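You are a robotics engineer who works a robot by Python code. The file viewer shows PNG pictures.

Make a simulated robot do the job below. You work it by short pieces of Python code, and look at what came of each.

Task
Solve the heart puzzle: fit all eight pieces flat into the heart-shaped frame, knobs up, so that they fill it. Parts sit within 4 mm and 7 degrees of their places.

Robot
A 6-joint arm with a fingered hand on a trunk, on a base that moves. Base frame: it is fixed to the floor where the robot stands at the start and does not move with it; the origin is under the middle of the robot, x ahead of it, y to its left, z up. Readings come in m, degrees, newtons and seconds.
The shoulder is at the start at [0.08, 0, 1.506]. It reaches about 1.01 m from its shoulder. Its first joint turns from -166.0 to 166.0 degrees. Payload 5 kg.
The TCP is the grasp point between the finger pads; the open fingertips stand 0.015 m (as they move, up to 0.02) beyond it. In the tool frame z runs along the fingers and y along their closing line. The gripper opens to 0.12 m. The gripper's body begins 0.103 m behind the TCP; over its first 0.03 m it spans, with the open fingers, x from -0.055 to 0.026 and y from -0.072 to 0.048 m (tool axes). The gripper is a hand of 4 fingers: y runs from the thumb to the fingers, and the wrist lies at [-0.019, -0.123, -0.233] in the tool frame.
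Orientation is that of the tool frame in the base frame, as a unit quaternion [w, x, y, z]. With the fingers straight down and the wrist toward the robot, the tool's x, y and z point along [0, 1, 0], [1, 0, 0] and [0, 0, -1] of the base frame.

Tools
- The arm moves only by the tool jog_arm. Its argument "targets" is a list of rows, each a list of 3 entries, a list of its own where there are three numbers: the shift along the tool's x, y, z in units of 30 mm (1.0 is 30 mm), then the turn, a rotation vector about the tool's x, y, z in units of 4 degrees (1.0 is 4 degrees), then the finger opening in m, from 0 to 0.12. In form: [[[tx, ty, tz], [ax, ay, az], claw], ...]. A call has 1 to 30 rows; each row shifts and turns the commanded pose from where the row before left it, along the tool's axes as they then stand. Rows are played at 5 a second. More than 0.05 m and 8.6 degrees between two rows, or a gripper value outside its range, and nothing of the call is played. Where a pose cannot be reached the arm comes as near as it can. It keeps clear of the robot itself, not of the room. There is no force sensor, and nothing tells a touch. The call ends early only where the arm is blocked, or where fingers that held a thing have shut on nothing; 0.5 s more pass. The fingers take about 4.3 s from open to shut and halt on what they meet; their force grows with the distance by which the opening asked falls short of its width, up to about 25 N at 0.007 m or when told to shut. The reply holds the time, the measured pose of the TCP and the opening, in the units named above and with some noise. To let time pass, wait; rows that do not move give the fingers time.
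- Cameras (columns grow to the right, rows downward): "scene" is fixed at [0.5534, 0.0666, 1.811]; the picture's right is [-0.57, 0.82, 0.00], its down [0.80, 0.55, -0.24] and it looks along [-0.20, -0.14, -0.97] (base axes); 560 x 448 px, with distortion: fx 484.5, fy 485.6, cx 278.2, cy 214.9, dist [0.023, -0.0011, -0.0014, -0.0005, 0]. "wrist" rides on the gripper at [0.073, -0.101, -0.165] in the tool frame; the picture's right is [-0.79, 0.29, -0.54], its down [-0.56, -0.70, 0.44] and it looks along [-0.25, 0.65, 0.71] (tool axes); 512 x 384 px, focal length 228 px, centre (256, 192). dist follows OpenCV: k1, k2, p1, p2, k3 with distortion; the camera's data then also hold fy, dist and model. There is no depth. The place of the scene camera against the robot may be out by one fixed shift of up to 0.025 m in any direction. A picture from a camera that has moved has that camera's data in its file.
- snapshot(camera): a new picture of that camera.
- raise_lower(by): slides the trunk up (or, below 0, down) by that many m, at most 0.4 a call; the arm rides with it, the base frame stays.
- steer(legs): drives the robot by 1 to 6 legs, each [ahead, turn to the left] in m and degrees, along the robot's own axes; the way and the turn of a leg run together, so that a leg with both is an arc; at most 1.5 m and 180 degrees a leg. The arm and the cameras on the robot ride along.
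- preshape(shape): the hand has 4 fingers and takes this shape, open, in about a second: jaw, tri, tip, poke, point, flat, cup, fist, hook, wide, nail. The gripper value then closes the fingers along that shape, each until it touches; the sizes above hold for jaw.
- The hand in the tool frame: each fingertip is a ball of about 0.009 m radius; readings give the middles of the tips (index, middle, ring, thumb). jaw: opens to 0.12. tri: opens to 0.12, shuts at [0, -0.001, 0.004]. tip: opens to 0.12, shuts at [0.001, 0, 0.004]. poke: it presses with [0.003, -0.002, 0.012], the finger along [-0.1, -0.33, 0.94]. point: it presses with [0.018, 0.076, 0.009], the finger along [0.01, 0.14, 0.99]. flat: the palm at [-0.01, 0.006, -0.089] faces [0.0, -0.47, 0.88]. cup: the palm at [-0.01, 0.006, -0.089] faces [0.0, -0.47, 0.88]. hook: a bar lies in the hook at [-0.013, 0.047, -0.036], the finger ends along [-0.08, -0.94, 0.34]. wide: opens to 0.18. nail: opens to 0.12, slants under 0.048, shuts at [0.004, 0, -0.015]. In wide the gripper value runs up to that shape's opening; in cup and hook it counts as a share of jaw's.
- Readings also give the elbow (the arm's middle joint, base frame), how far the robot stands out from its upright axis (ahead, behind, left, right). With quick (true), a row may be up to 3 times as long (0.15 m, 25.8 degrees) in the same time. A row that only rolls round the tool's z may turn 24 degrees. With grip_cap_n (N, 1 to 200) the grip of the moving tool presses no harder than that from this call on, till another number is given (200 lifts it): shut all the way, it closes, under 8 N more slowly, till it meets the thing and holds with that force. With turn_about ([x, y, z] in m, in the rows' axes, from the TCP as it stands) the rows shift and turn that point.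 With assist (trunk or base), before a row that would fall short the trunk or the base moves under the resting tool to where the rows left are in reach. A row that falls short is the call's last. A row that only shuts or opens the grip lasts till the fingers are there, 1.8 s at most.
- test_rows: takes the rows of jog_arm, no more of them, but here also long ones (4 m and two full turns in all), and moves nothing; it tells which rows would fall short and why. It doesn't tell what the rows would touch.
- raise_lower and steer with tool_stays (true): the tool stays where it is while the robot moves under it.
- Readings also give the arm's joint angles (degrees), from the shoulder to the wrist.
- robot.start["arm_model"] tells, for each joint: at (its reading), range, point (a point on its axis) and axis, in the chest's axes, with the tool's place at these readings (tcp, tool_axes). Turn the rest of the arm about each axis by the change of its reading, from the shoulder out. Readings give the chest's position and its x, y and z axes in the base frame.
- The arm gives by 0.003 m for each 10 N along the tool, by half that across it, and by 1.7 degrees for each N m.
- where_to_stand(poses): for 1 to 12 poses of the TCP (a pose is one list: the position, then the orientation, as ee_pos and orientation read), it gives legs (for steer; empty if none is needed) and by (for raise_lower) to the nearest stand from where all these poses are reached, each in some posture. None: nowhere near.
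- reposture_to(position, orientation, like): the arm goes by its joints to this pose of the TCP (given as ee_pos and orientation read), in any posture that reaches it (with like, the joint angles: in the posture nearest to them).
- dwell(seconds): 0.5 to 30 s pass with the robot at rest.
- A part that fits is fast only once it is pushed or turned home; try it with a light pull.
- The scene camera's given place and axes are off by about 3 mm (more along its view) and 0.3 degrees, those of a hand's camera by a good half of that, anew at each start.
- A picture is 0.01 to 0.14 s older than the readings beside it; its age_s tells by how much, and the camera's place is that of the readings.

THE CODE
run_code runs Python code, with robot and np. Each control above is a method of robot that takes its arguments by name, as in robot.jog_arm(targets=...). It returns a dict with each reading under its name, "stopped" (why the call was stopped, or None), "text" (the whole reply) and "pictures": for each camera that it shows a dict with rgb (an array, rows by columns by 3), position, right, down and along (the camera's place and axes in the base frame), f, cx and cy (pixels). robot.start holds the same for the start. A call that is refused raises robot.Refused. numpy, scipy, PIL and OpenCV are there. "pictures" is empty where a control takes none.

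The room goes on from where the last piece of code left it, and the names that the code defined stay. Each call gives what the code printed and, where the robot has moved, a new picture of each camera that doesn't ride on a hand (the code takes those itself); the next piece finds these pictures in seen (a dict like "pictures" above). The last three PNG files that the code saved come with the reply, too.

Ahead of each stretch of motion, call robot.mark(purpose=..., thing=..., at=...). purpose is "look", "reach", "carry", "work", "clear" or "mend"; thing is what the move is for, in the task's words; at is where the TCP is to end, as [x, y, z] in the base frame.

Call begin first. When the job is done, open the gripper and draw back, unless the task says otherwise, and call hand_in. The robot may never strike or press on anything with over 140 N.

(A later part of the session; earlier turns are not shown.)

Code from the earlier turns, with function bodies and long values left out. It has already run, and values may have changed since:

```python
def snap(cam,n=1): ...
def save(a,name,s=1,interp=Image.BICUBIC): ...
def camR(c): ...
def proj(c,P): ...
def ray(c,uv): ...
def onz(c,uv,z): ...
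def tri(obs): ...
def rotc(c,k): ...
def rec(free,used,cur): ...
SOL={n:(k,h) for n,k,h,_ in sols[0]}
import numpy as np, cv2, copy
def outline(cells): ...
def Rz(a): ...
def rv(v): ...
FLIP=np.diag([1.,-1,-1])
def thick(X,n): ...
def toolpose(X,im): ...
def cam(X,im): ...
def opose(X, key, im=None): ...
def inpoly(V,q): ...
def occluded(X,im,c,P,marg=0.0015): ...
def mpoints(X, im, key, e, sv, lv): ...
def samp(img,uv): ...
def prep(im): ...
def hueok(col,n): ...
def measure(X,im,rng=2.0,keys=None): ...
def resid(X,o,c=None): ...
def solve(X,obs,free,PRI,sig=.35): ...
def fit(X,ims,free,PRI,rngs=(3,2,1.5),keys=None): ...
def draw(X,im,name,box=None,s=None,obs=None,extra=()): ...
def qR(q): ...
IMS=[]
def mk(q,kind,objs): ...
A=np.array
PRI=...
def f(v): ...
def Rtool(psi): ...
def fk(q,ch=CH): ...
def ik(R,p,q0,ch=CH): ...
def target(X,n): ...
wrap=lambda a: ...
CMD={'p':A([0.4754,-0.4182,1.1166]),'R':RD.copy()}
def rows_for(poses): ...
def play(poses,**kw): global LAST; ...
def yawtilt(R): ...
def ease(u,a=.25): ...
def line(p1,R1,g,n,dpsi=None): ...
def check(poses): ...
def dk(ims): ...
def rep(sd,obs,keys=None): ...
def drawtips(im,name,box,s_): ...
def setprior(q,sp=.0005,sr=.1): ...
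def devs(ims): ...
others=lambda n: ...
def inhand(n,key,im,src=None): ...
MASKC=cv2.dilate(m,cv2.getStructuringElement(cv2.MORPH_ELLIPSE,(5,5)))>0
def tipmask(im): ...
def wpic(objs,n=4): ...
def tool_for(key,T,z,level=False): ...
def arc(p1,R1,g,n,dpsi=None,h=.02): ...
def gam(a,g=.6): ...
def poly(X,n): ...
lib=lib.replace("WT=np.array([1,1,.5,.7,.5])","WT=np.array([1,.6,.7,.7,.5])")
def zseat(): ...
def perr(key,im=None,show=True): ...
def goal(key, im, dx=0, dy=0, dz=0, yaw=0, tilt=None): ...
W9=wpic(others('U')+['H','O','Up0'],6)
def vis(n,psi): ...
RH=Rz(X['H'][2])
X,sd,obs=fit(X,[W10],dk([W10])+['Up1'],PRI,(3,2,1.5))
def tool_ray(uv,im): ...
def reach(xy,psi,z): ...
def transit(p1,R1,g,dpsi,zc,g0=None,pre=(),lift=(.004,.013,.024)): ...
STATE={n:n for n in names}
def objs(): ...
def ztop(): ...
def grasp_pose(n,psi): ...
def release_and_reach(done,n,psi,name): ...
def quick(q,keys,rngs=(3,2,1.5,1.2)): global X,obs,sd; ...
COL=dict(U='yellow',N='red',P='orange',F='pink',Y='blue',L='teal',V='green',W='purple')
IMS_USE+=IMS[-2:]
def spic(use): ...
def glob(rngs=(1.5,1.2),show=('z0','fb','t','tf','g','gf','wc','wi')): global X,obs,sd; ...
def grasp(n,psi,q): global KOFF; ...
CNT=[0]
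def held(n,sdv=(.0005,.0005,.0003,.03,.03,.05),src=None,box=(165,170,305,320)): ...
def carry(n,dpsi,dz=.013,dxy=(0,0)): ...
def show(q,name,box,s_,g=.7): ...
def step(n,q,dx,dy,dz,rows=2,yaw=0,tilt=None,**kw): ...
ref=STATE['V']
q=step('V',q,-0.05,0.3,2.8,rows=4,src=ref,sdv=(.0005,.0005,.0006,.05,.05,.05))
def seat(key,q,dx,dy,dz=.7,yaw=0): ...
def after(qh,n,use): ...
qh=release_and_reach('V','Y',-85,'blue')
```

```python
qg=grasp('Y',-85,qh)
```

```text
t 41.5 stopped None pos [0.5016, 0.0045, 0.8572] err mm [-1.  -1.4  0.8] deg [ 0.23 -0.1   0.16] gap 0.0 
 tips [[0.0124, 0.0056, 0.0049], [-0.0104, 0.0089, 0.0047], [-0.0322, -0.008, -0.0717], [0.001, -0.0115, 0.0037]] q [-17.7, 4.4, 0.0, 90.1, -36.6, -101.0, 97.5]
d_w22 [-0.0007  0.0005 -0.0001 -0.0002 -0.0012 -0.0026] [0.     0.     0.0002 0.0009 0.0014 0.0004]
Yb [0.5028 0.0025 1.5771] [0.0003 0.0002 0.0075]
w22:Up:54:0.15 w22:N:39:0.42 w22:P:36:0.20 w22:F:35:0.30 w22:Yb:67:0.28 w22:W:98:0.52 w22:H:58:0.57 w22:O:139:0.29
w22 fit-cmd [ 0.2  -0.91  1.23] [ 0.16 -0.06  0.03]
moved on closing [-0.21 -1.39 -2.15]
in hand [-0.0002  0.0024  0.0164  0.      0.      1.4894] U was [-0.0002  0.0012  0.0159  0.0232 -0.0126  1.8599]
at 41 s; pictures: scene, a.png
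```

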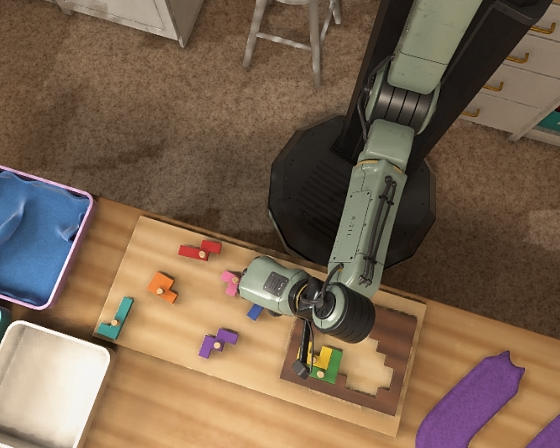

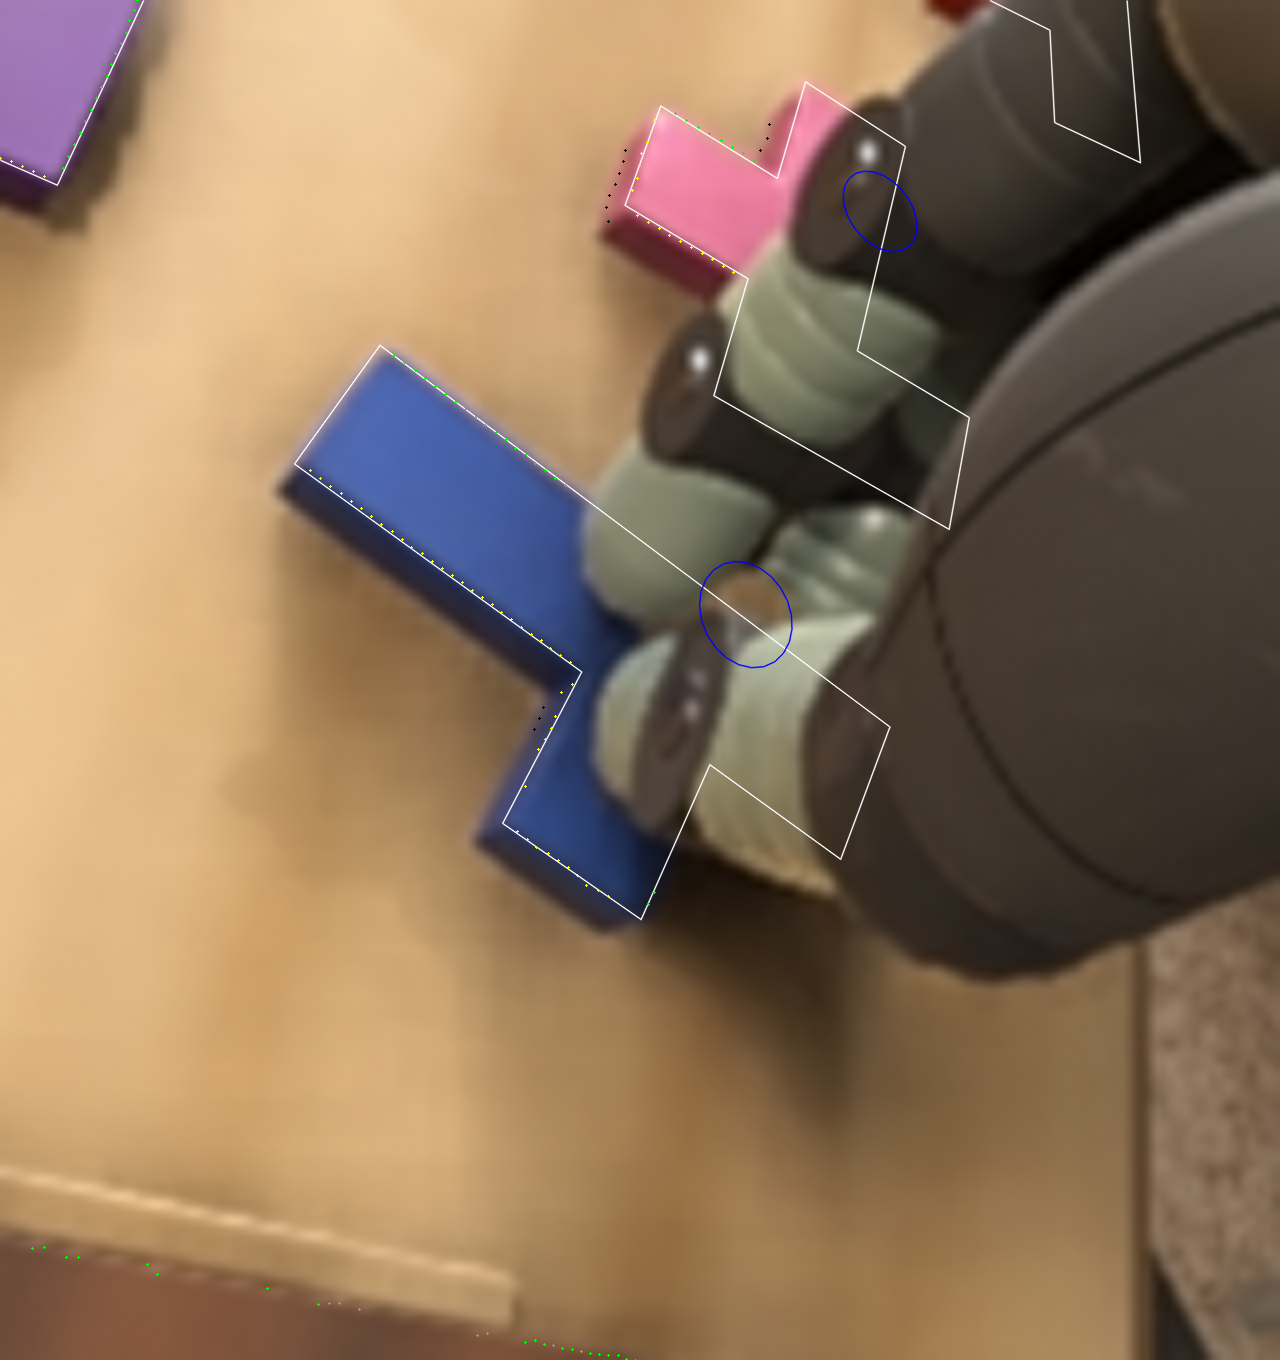

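```python
lib=lib.replace("if sw>2.0 and n!='O' else [])","if sw>2.0 and n!='O' else ([] if n in'HO' else [(.5,5)]))")
lib=lib.replace("np.select([Ty==0,Ty==1,Ty==2,Ty>=3],[hi&~ho,hi&(ho|(co.sum(1)<ci.sum(1))),hi&~ho,ho&~hi],False)","np.select([(Ty==0)|(Ty==5),Ty==1,Ty==2,Ty>=3],[hi&~ho,hi&(ho|(co.sum(1)<ci.sum(1))),(hi|(co.sum(1)>ci.sum(1)+60))&~ho,ho&~hi],False)")
lib=lib.replace("WT=np.array([1,.6,.7,.7,.5])","WT=np.array([1,.6,.7,.7,.5,.4])").replace("else b[o['ty']])","else b[o['ty']%5])")
exec(lib)
glob((2,1.5,1.2));inhand('Y','Yh',qg,'Yb');print(X['Yh'],X['b_wrist'])
q=carry('Y',197,dz=.012,dxy=(.0008,.0008))
```

```text
{'z0': [832.29], 'fb': [5.82], 't': [8.76], 'tf': [6.59], 'g': [0.54], 'gf': [0.3], 'wc': [-1.03, -1.19, 1.65, 0.32, -2.8, 2.37], 'wi': [-1.91, 5.67, 7.99, -1.48]}
Up offset mm (heart x,y,up) [0.18 0.21 0.  ] tilt x,y / yaw deg [ 0.    0.   -0.23]
Vp offset mm (heart x,y,up) [0.3  0.67 0.  ] tilt x,y / yaw deg [ 0.    0.   -0.43]
[-0.0008  0.0022  0.0166  0.      0.      1.4813] [ 0.0677 -0.0284 -0.0766  0.0799 -0.1762  0.2054  0.3871  0.4012]
t 47.8 stopped None pos [0.5231, 0.218, 0.8731] err mm [-0.3 -0.3 -1.6] deg [-0.22 -0.04 -0.23] gap 0.0 
 tips [[0.0112, 0.0075, 0.0049], [-0.0104, 0.0089, 0.0047], [-0.0332, -0.0053, -0.0788], [0.001, -0.0115, 0.0037]] q [-12.4, 20.4, 0.0, 71.1, 36.5, -96.9, -96.9]
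d_w23 [-0.0011 -0.0001 -0.001   0.0006  0.0009  0.0013] [0.0001 0.     0.0001 0.001  0.001  0.0005]
Yh4_ [-0.0009  0.0016  0.0165 -0.0205  0.0331  1.4447] [0.0002 0.0002 0.0003 0.0141 0.0197 0.0121]
w23:Up:205:0.35 w23:Yh4_:121:0.21 w23:Vp:130:0.34 w23:H:198:0.32 w23:O:261:0.22
w23 fit-cmd [ 0.11 -0.95 -0.18] [-0.12 -0.15 -0.12]
Yh4_ offset mm (heart x,y,up) [ 0.25  1.21 11.16] tilt x,y / yaw deg [ 1.9  -0.81 -2.22]
Traceback (most recent call last):
  File "code35", line 7, in <module>
    q=carry('Y',197,dz=.012,dxy=(.0008,.0008))
  File "code29", line 11, in carry
    play(P);q=held(n);draw(X,q,'b.png',s=3,obs=obs);IMS_USE.append(q);return q
              ~~~~^^^
  File "code29", line 6, in held
    q2=dict(q);q2['rgb']=gam(q['rgb'],.7);draw(X,q2,'a.png',box,9,[dict(o,im=q2) for o in obs]);return q
                                          ~~~~^^^^^^^^^^^^^^^^^^^^^^^^^^^^^^^^^^^^^^^^^^^^^^^^^
IndexError: list index out of range
at 48 s; pictures: scene
```

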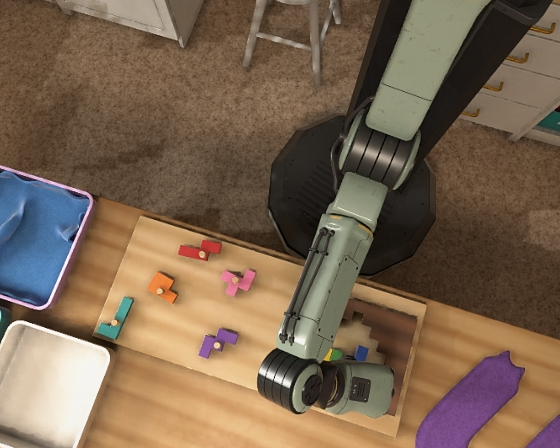

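```python
lib=lib.replace("(0,255,0),(0,0,0)][ty]","(0,255,0),(0,0,0),(255,0,255)][ty]");exec(lib)
q=IMS[-1];IMS_USE.append(q);glob();rep(sd,[o for o in obs if o['im'] is q],[STATE['Y']]);perr(STATE['Y'],q)
show(q,'a.png',(165,170,315,370),7)
```

```text
{'z0': [832.27], 'fb': [5.79], 't': [8.74], 'tf': [6.64], 'g': [0.53], 'gf': [0.28], 'wc': [-0.9, -1.24, 1.65, -0.08, -2.78, 1.9], 'wi': [-1.67, 4.74, 7.01, -1.84]}
Up offset mm (heart x,y,up) [0.2 0.2 0. ] tilt x,y / yaw deg [ 0.    0.   -0.23]
Vp offset mm (heart x,y,up) [0.21 0.53 0.  ] tilt x,y / yaw deg [ 0.    0.   -0.53]
Yh4_ [-0.0009  0.0017  0.0166 -0.0214  0.032   1.4445] [0.0003 0.0002 0.0003 0.0143 0.02   0.0122]
w23:Up:205:0.36 w23:Yh4_:121:0.21 w23:Vp:130:0.37 w23:H:206:0.32 w23:O:260:0.17
Yh4_ offset mm (heart x,y,up) [ 0.29  1.19 11.2 ] tilt x,y / yaw deg [ 1.86 -0.87 -2.25]
at 48 s; pictures: a.png
```

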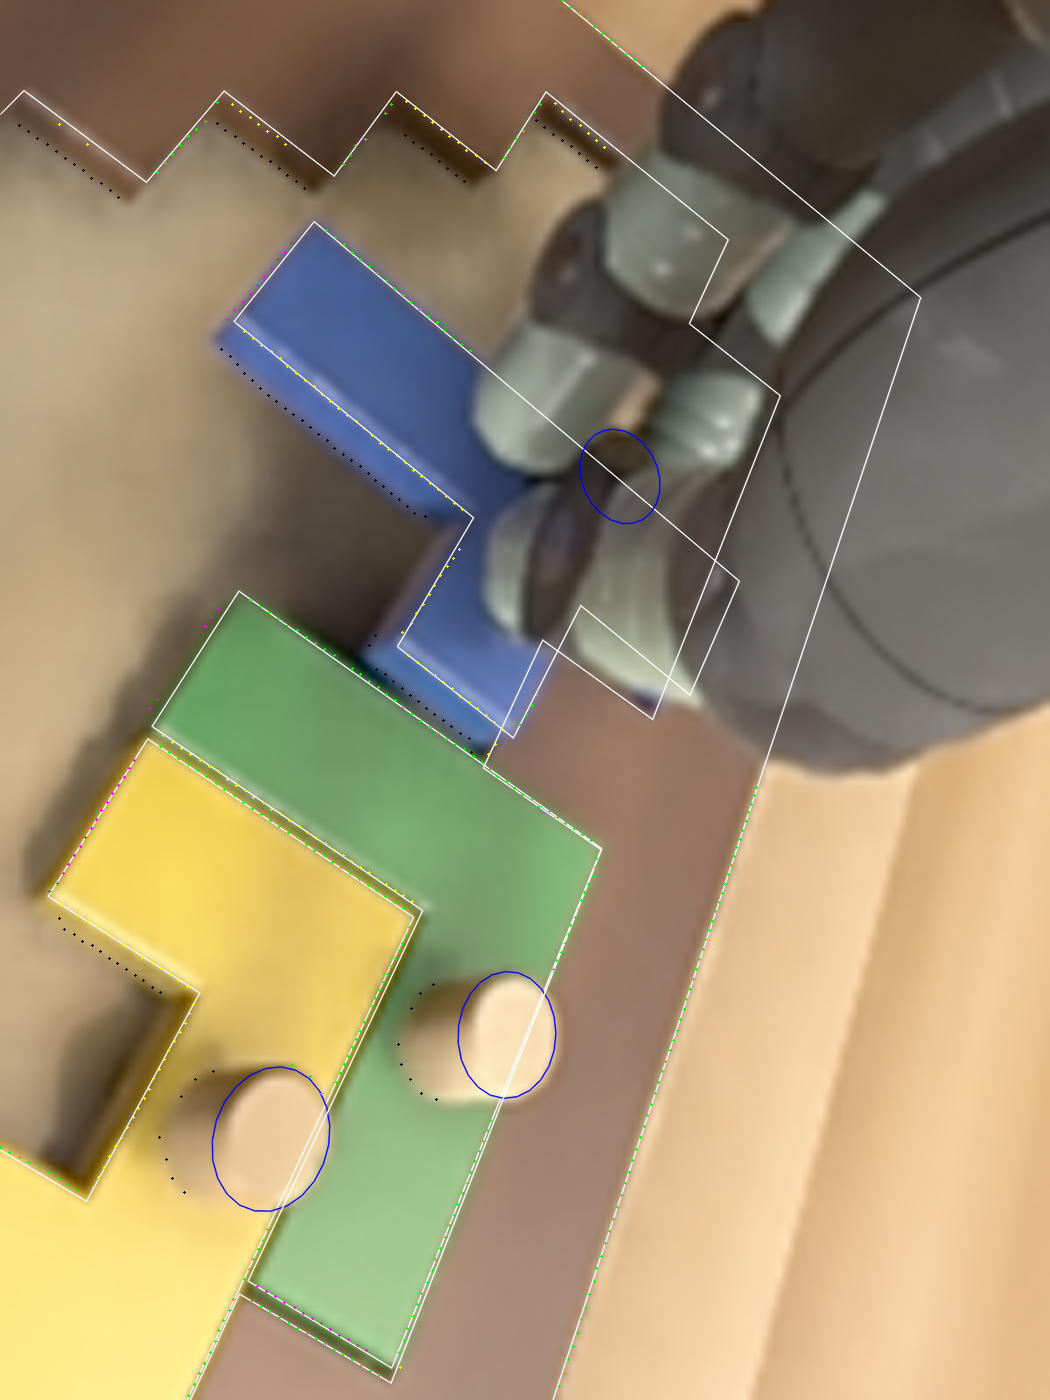

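```python
def insert(n,q,dx,dy,dz=3.,yaw=0,tilt=None,**kw):
    global ref
    ref=STATE[n];d,w=perr(ref,q,False);za=min(d[2]-.5,10.)
    P=[(*goal(ref,q,dx,dy,z,yaw,tilt),0.) for z in (za,za-1.2,(za-1.2+dz)/2,dz)]
    play(P);q=held(n,src=ref,sdv=(.0003,.0003,.0003,.02,.02,.05),**kw);perr(ref,q);return q
q=insert('Y',q,.9,.9,box=(165,170,305,320))
```

```text
t 48.9 stopped None pos [0.525, 0.2175, 0.8676] err mm [ 1.4 -1.5  1.1] deg [-0.2  -0.16 -0.25] gap 0.0001 
 tips [[0.0112, 0.0075, 0.0049], [-0.0104, 0.0089, 0.0047], [-0.0332, -0.0053, -0.0788], [-0.0001, -0.0122, 0.0042]] q [-12.6, 21.5, 0.0, 68.2, 36.3, -96.6, -99.6]
d_w24 [-0.      0.001   0.0006  0.0007 -0.0005  0.0002] [0.0001 0.     0.0001 0.001  0.001  0.0005]
Yh5_ [-0.0011  0.0016  0.0164 -0.0329  0.0469  1.4608] [0.0002 0.0002 0.0003 0.0138 0.0163 0.0108]
w24:Up:226:0.34 w24:Yh5_:108:0.27 w24:Vp:136:0.37 w24:H:188:0.26 w24:O:273:0.12
w24 fit-cmd [ 1.21 -0.89  0.42] [-0.09 -0.15 -0.13]
Yh5_ offset mm (heart x,y,up) [0.74 0.07 3.78] tilt x,y / yaw deg [ 2.78 -1.43  0.94]
Yh4_ offset mm (heart x,y,up) [ 0.59 -0.04  3.61] tilt x,y / yaw deg [ 1.86 -0.86  0.  ]
at 49 s; pictures: scene, a.png
```

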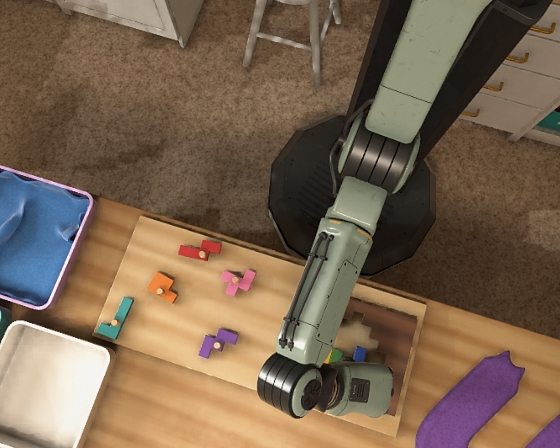

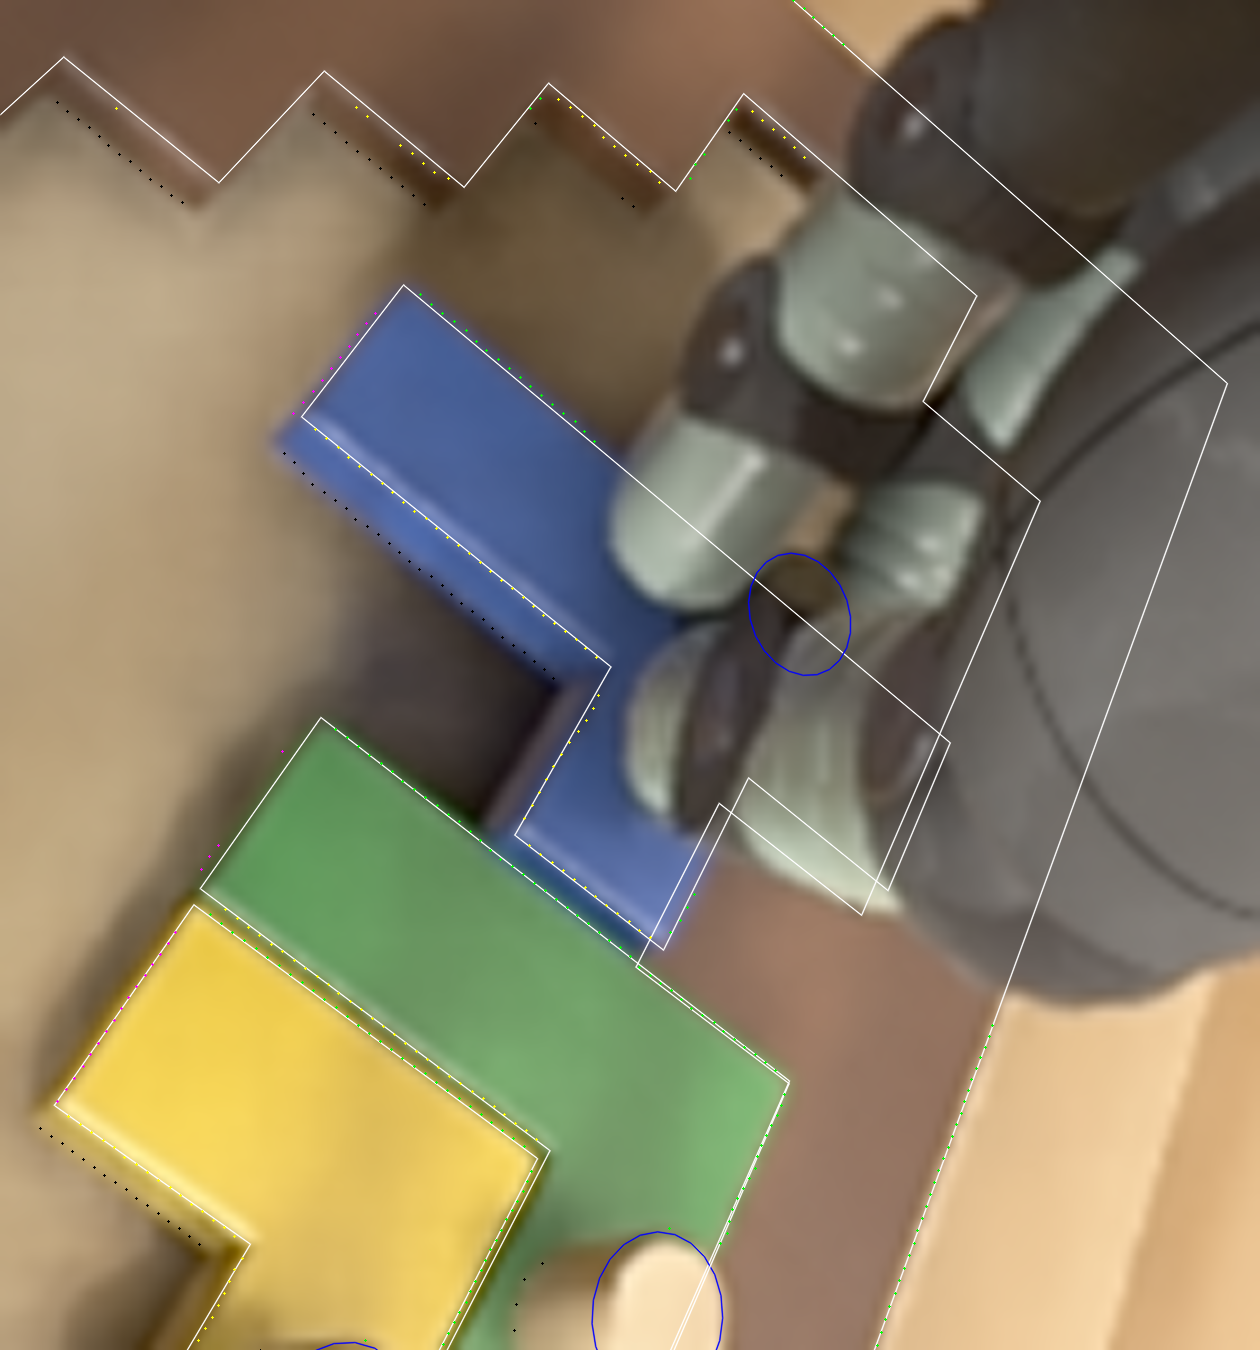

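```python
P=[(*goal(ref,q,-.1,-.2,z),0.) for z in (2.6,0.6)];play(P)
def seated(n):
    CNT[0]+=1;key=f'{n}p{CNT[0]}_';X[key]=target(X,n);ob=[key if k[0]==n else k for k in objs()]
    q=wpic(ob,8);quick(q,[key]);perr(key);perr(ref,q);show(q,'a.png',(165,170,305,320),9);return q,key
q,key=seated('Y')
```

```text
t 49.6 stopped None pos [0.5243, 0.2176, 0.8639] err mm [ 0.4 -0.8  0.4] deg [-0.11 -0.02 -0.25] gap 0.0004 
 tips [[0.0112, 0.0075, 0.0049], [-0.012, 0.0093, 0.0052], [-0.0332, -0.0053, -0.0788], [-0.0001, -0.0122, 0.0042]] q [-12.6, 21.5, 0.0, 67.6, 36.2, -96.2, -99.9]
d_w25 [ 0.0004  0.0004 -0.0005  0.0016  0.0002 -0.0006] [0.0001 0.     0.0001 0.0009 0.001  0.0004]
Yp6_ [0.5253 0.2202 4.9786] [0.0002 0.0002 0.0068]
w25:Up:224:0.33 w25:Yp6_:102:0.38 w25:Vp:125:0.30 w25:H:194:0.28 w25:O:302:0.12
w25 fit-cmd [ 0.4  -0.49  0.44] [-0.1  -0.17 -0.15]
Yp6_ offset mm (heart x,y,up) [ 0.36 -1.16  0.  ] tilt x,y / yaw deg [ 0.    0.   -1.87]
Yh4_ offset mm (heart x,y,up) [0.52 0.44 0.62] tilt x,y / yaw deg [ 1.84 -0.84 -0.02]
at 50 s; pictures: scene, a.png
```

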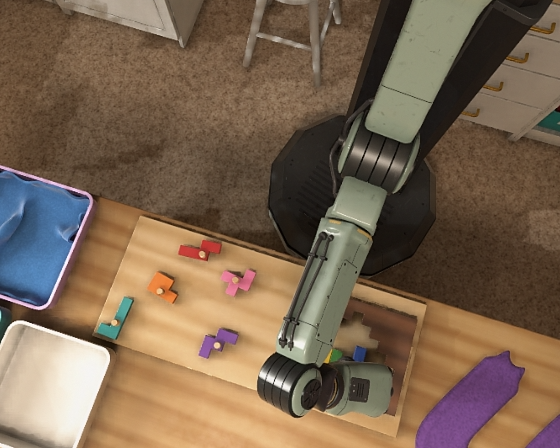

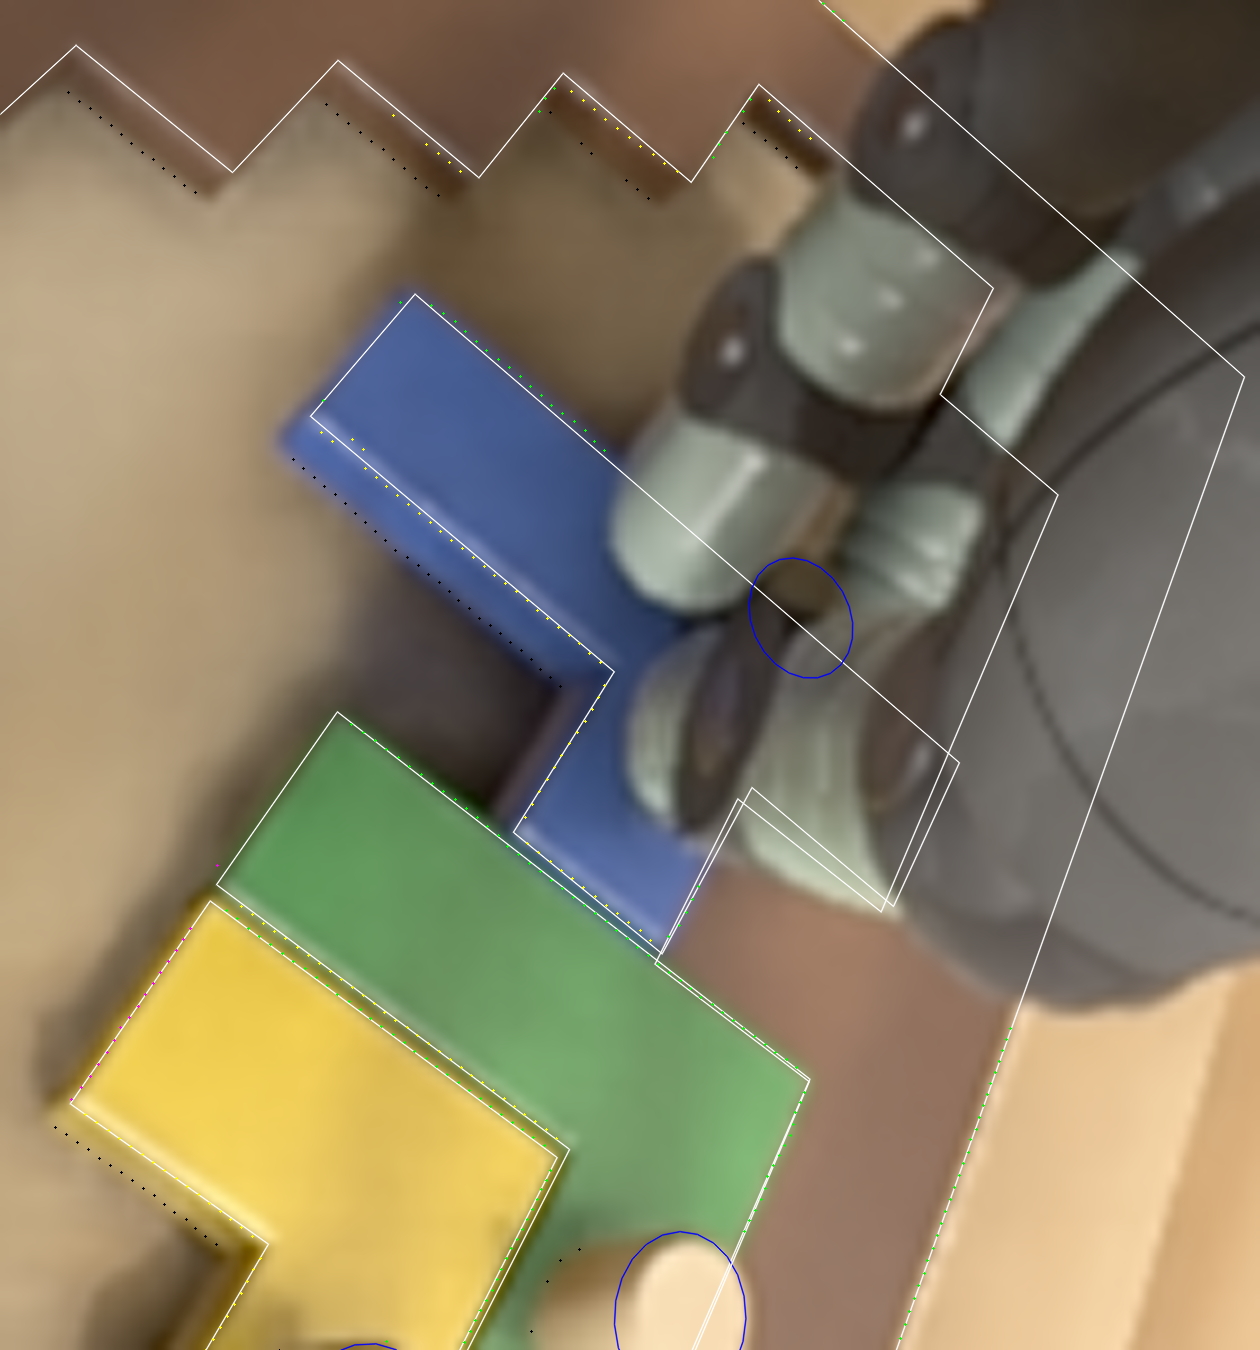

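```python
def scene_mask(sq):
    # robot = grey/green low-saturation or very dark pixels
    h=cv2.cvtColor((np.clip(cv2.GaussianBlur(sq['rgb'].astype(np.float32),(0,0),.6),1,255)/255).astype(np.float32),cv2.COLOR_RGB2HSV)
    m=((h[...,1]<.27)|(h[...,2]<.16)).astype(np.uint8);m=cv2.morphologyEx(m,cv2.MORPH_OPEN,np.ones((4,4),np.uint8));m=cv2.morphologyEx(m,cv2.MORPH_CLOSE,np.ones((9,9),np.uint8))
    return cv2.dilate(m,np.ones((5,5),np.uint8))>0
def both(n,q,sdv=(.0006,.0006,.0005,.04,.04,.1),src=None):
    global X,obs,sd
    CNT[0]+=1;key=f'{n}h{CNT[0]}_';X[key]=X[STATE[n]].copy();PRI[key]=(X[src or n+'h'].copy(),A(sdv));STATE[n]=key
    q['objs']=objs();sq=mk(snap('scene',10),'scene',objs());sq['mask']=scene_mask(sq);sq['Rt'],sq['pt']=toolpose(X,q);sq['use']=[key]
    X,sd,obs=fit(X,[q,sq],[key],PRI,(1.5,1.2),keys=[key]);rep(sd,obs);perr(key,q)
    u=proj(cam(X,sq),opose(X,key,q)[1])[0];s2=dict(sq);s2['rgb']=sq['rgb']*np.where(sq['mask'],.8,1)[...,None];draw(X,s2,'b.png',(u[0]-40,u[1]-40,u[0]+40,u[1]+40),13,[dict(o,im=s2) for o in obs if o['im'] is sq]);show(q,'a.png',(165,170,305,320),9)
    return sq
sq=both('Y',q)
```

```text
Yh7_ [-0.0013  0.0016  0.0164 -0.0384  0.0328  1.4512] [0.0002 0.0003 0.0004 0.0179 0.0187 0.0112]
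w25:Yh7_:109:0.31 s26:Yh7_:18:0.33
Yh7_ offset mm (heart x,y,up) [0.84 0.08 0.76] tilt x,y / yaw deg [ 2.   -1.81  0.36]
at 50 s; pictures: b.png, a.png
```

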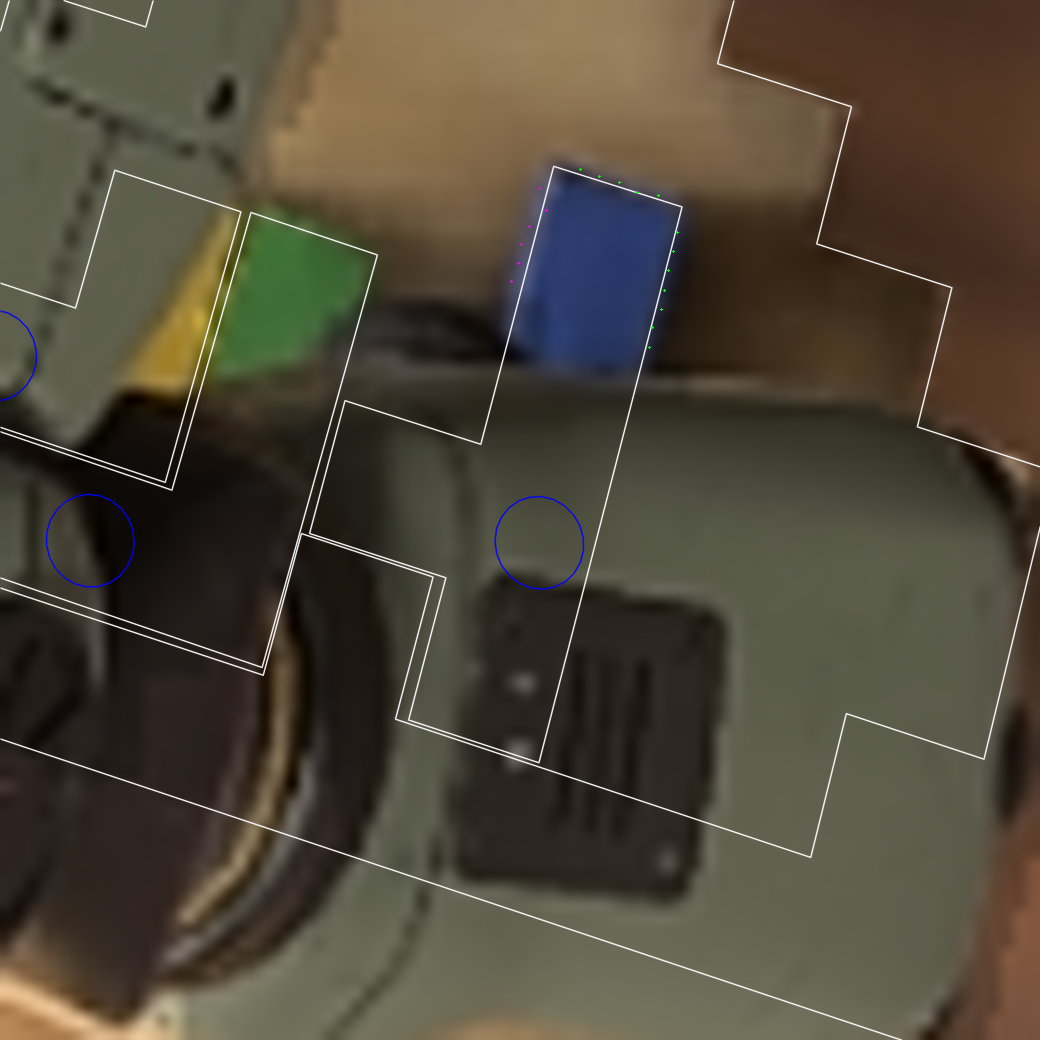

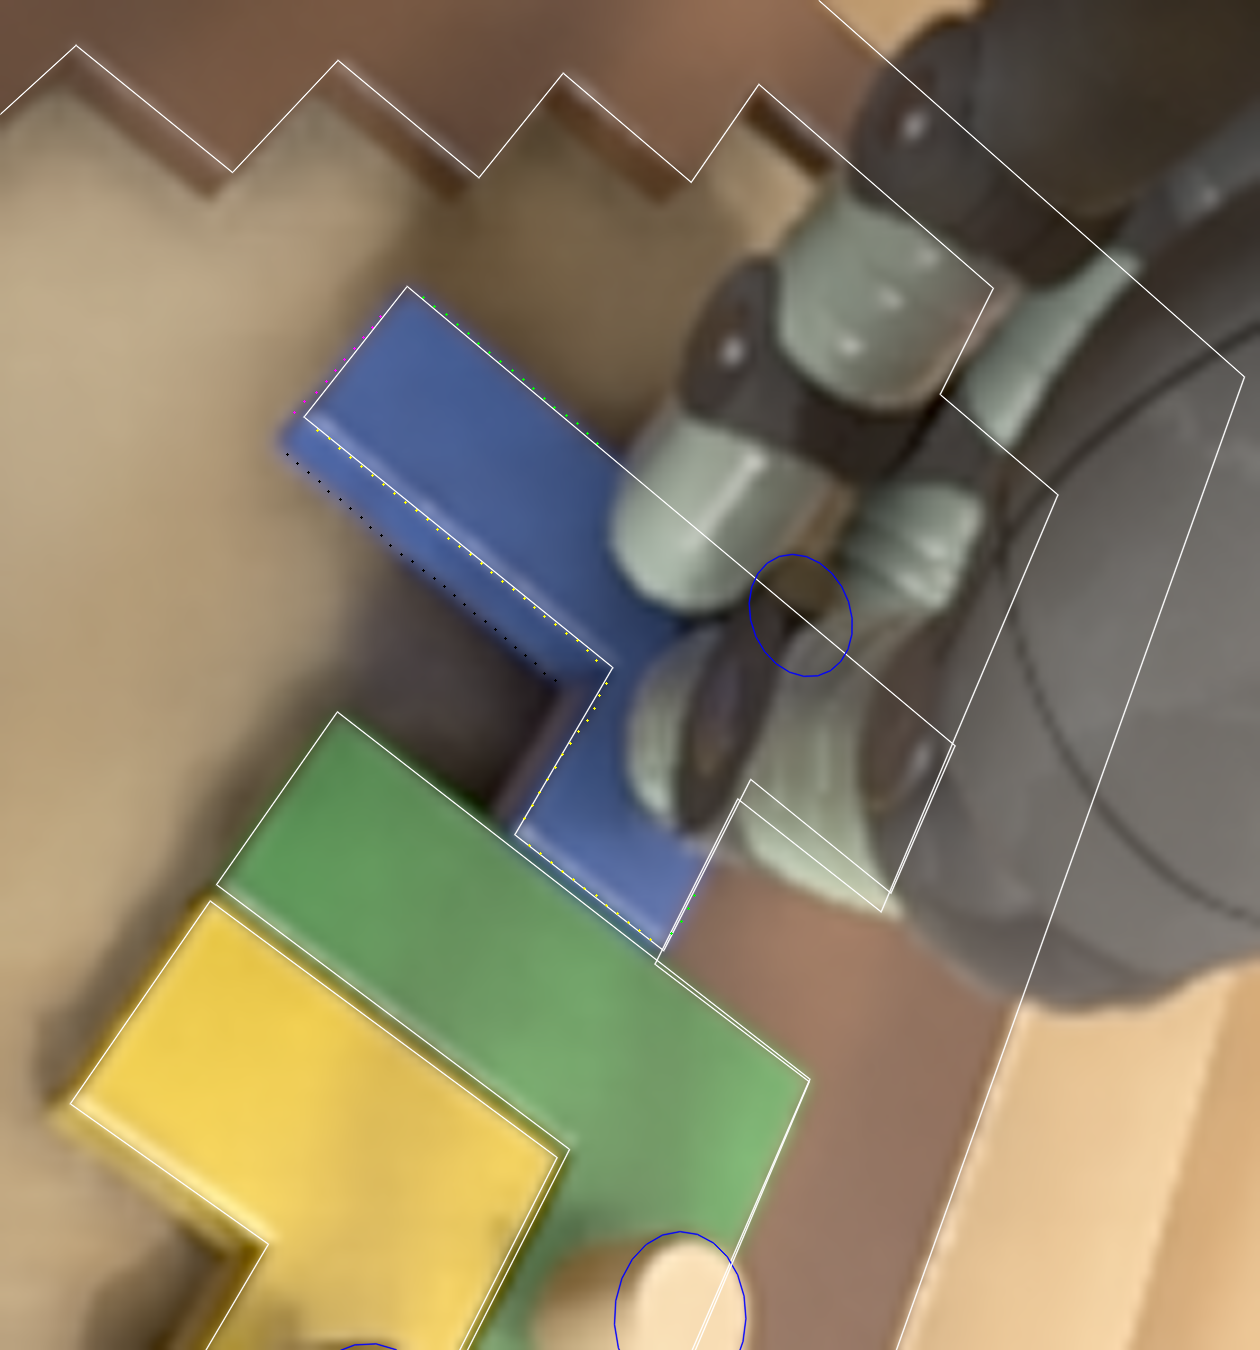

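```python
def release(done,pre=()):
    if pre: play(list(pre))
    robot.mark(purpose='clear',thing=f'{COL[done]} puzzle piece',at=[float(x) for x in CMD['p']])
    play([(CMD['p'],CMD['R'],.012)])
    key=done+'p';X[key]=target(X,done);STATE[done]=key
    q=wpic(objs(),8);quick(q,[key]);perr(key);show(q,'a.png',(165,170,305,320),9);IMS_USE.append(q);return q
def reach_to(n,psi):
    pg,R1=grasp_pose(n,psi);robot.mark(purpose='reach',thing=f'{COL[n]} puzzle piece (its knob)',at=[float(x) for x in pg])
    P=transit(pg+[0,0,.024],R1,.024,psi-yawtilt(CMD['R'])[0],CMD['p'][2]+.036,g0=.012)
    t=robot.test_rows(targets=rows_for(P))['text'];assert t.startswith('every row'),t
    play(P);qh=wpic(objs(),6);IMS_USE.append(qh);quick(qh,[n]);sq=spic(None);sq['mask']=scene_mask(sq);glob();rep(sd,[o for o in obs if o['im'] is qh or o['im'] is sq],[n]);devs([qh])
    draw(X,qh,'a.png',s=2,obs=obs);draw(X,sq,'b.png',(285,305,405,405),9,obs);return qh
q=release('Y',[(CMD['p']+RH@[-.0006,0,-.0003],CMD['R'],0.)])
```

```text
t 50.3 stopped None pos [0.5259, 0.2171, 0.8642] err mm [ 1.8 -0.7  1. ] deg [-0.09 -0.14 -0.25] gap 0.0004 
 tips [[0.0112, 0.0075, 0.0049], [-0.012, 0.0093, 0.0052], [-0.0332, -0.0053, -0.0788], [-0.0001, -0.0122, 0.0042]] q [-12.5, 21.6, 0.0, 67.4, 36.2, -96.1, -100.1]
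t 51.8 stopped None pos [0.5258, 0.2173, 0.8643] err mm [ 1.7 -0.5  1.1] deg [-0.2  -0.16 -0.25] gap 0.0118 
 tips [[0.0116, 0.0152, 0.0043], [-0.0101, 0.0147, 0.0049], [-0.0326, -0.0078, -0.0687], [-0.0003, -0.0169, 0.0032]] q [-12.5, 21.5, 0.0, 67.5, 36.2, -96.1, -100.0]
d_w27 [-0.0007  0.0002  0.001   0.0002 -0.0001 -0.0001] [0.0001 0.     0.0001 0.0009 0.001  0.0004]
Yp [0.525  0.2189 5.0046] [0.0003 0.0002 0.0067]
w27:Up:226:0.34 w27:Yp:112:0.36 w27:Vp:118:0.36 w27:H:204:0.27 w27:O:290:0.13
w27 fit-cmd [ 0.56 -0.28  0.08] [-0.11 -0.19 -0.15]
Yp offset mm (heart x,y,up) [-0.81 -0.52  0.  ] tilt x,y / yaw deg [ 0.    0.   -0.38]
at 52 s; pictures: scene, a.png
```

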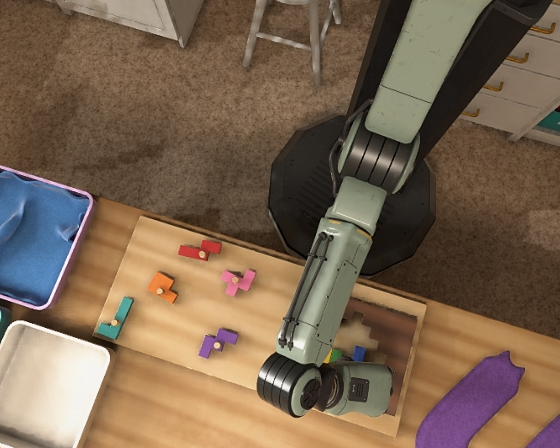

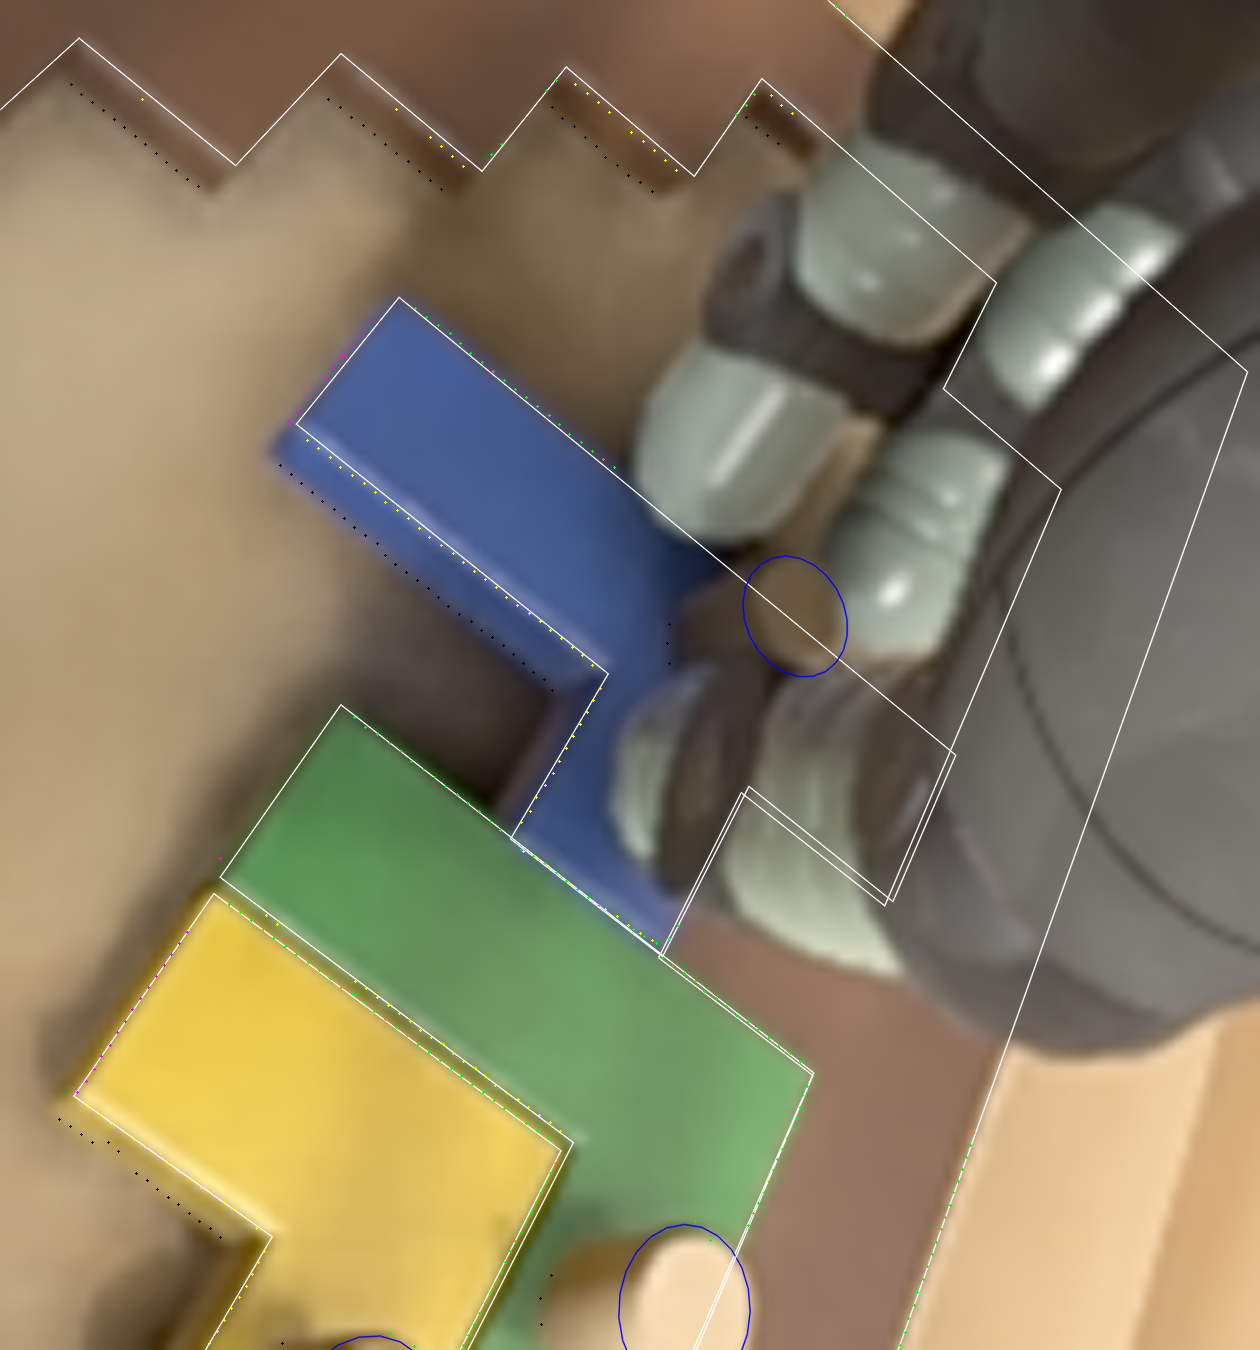

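```python
def info(n,psi):
    M=FLIP@Rtool(psi).T@Rz(X[n][2]);key=n+'hv';v0=np.r_[0,.0015,.0162,0,0,np.arctan2(M[1,0],M[0,0])];Y=dict(X);Y[key]=v0
    im=dict(W9);im['objs']=[key];c=cam(Y,im);V=poly(Y,n);R,p=opose(Y,key,im);cl=(c['position']-p)@R
    Am=np.diag(1/A([.0005,.0005,.0003,.03,.03,.05])**2)
    def J(f):
        f0=f(Y);o=[]
        for j in range(6):
            Z=dict(Y);Z[key]=v0.copy();Z[key][j]+=1e-6;o.append((f(Z)-f0)/1e-6)
        return np.array(o).T
    for i in range(len(V)):
        a,b=V[i],V[(i+1)%len(V)];d=b-a;front=(cl[:2]-a)@A([d[1],-d[0]])>0;ss=np.arange(.002,np.linalg.norm(d)-.0015,.0015)/np.linalg.norm(d)
        for lv in([0,1] if front else[0]):
            E=np.full(len(ss),i);L=np.full(len(ss),float(lv));u=proj(c,mpoints(Y,im,key,E,ss,L));ok=~MASKC[u[:,1].astype(int),u[:,0].astype(int)]
            if ok.sum()<3: continue
            t=u[-1]-u[0];N=A([-t[1],t[0]])/np.linalg.norm(t);Jm=J(lambda Z:proj(c,mpoints(Z,im,key,E[ok],ss[ok],L[ok]))@N)
            Am+=Jm.T@np.linalg.inv(np.eye(ok.sum())*.3**2+(.4 if front else .25)**2)@Jm
    C=np.linalg.inv(Am);E=np.arange(len(V));Rk=Rz(SOL[n][0]*np.pi/2)@R.T;o=[]
    for ax in(0,1):
        Jm=J(lambda Z:mpoints(Z,im,key,E,E*0.,E*0+1.)@Rk[ax]);o.append(np.sqrt(np.diag(Jm@C@Jm.T)).max()*1e3)
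    return o
ps=list(range(-135,121,15));print('   ',*[f'{p:5d}' for p in ps])
for n in 'NWLPF':
    I=A([info(n,p) for p in ps])
    for ax in(0,1): print(n,'xy'[ax],*[f'{v:5.2f}' for v in I[:,ax]])
```

```text
-135  -120  -105   -90   -75   -60   -45   -30   -15     0    15    30    45    60    75    90   105   120
N x  0.66  0.62  0.55  0.42  0.76  0.73  0.64  0.58  0.36  0.47  0.53  0.56  0.45  0.42  0.41  0.36  0.32  0.25
N y  0.47  0.38  0.34  0.27  0.47  0.52  0.56  0.51  0.43  0.41  0.35  0.34  0.21  0.22  0.23  0.24  0.28  0.31
W x  0.48  0.53  0.51  0.42  0.36  0.32  0.43  0.43  0.33  0.43  0.47  0.54  0.48  0.47  0.40  0.37  0.27  0.25
W y  0.36  0.36  0.35  0.34  0.38  0.43  0.55  0.48  0.48  0.50  0.47  0.46  0.53  0.45  0.29  0.27  0.28  0.40
L x  0.91  0.68  0.56  0.48  0.45  0.53  0.54  0.60  0.51  0.46  0.39  0.31  0.35  0.32  0.34  0.43  0.47  0.48
L y  0.58  0.55  0.48  0.44  0.36  0.31  0.28  0.36  0.35  0.50  0.59  0.64  0.60  0.58  0.53  0.38  0.29  0.27
P x  0.57  0.50  0.54  0.46  0.41  0.40  0.47  0.35  0.31  0.31  0.36  0.46  0.44  0.43  0.45  0.36  0.31  0.37
P y  0.48  0.37  0.54  0.61  0.66  0.51  0.48  0.46  0.42  0.30  0.26  0.25  0.23  0.20  0.27  0.31  0.35  0.57
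F x  0.39  0.32  0.30  0.35  0.34  0.44  0.44  0.44  0.45  0.43  0.35  0.30  0.30  0.31  0.35  0.37  0.40  0.46
F y  0.43  0.43  0.42  0.50  0.37  0.35  0.40  0.36  0.52  0.53  0.45  0.46  0.50  0.48  0.43  0.33  0.29  0.27
at 52 s; pictures: none, as the robot has not moved
```

```python
print(reach(target(X,'N')[:2],131,.895),reach(target(X,'N')[:2],131,.88))
qh=reach_to('N',45)
```

```text
(array([ -12.,   17.,   79.,   35., -113., -110.]), np.float64(0.0)) (array([ -12.,   17.,   77.,   34., -110., -112.]), np.float64(0.0))
t 55.2 stopped None pos [0.5043, -0.1466, 0.8819] err mm [-0.1 -1.5  1. ] deg [ 0.11 -0.04  0.08] gap 0.0229 
 tips [[0.0126, 0.0212, 0.0056], [-0.0109, 0.0206, 0.0037], [-0.0336, -0.008, -0.0654], [0.0008, -0.0229, 0.0038]] q [35.2, 6.9, 0.0, 90.9, 36.5, -90.5, -77.4]
d_w28 [-0.0011  0.0003  0.0008  0.0027  0.0019 -0.0002] [0.0002 0.0001 0.0002 0.0006 0.0009 0.0007]
N [ 0.5055 -0.1443  1.9469] [0.0002 0.0002 0.0039]
w28:Up:86:0.34 w28:N:114:0.22 w28:F:131:0.27 w28:Yp:93:0.30 w28:L:18:0.12 w28:Vp:48:0.41 w28:W:58:0.24 w28:H:84:0.25 w28:O:52:0.11
w28 fit-cmd [-0.39 -1.3   0.99] [ 0.18  0.1  -0.02]
{'z0': [832.4], 'fb': [5.59], 't': [8.73], 'tf': [6.62], 'g': [0.57], 'gf': [0.2], 'wc': [-0.78, -1.21, 1.59, -0.16, -2.4, 1.65], 'wi': [-2.15, 3.63, 6.42, -1.58]}
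Up offset mm (heart x,y,up) [0.21 0.22 0.  ] tilt x,y / yaw deg [ 0.    0.   -0.24]
Yp offset mm (heart x,y,up) [-0.74 -0.4   0.  ] tilt x,y / yaw deg [ 0.    0.   -0.16]
Vp offset mm (heart x,y,up) [0.17 0.51 0.  ] tilt x,y / yaw deg [ 0.    0.   -0.54]
N [ 0.5056 -0.1441  1.9485] [0.0002 0.0002 0.0018]
w28:Up:86:0.31 w28:N:114:0.24 w28:F:132:0.24 w28:Yp:94:0.29 w28:L:17:0.12 w28:Vp:47:0.40 w28:W:58:0.24 w28:H:85:0.20 w28:O:51:0.10 s29:Up:83:0.29 s29:N:16:0.30 s29:P:22:0.24 s29:F:69:0.32 s29:Yp:66:0.31 s29:L:69:0.28 s29:Vp:58:0.27 s29:W:55:0.25 s29:H:94:0.24 s29:O:265:0.24
w28 fit-cmd [-0.13 -1.21  0.95] [ 0.12  0.06 -0.02]
at 55 s; pictures: scene, a.png, b.png
```

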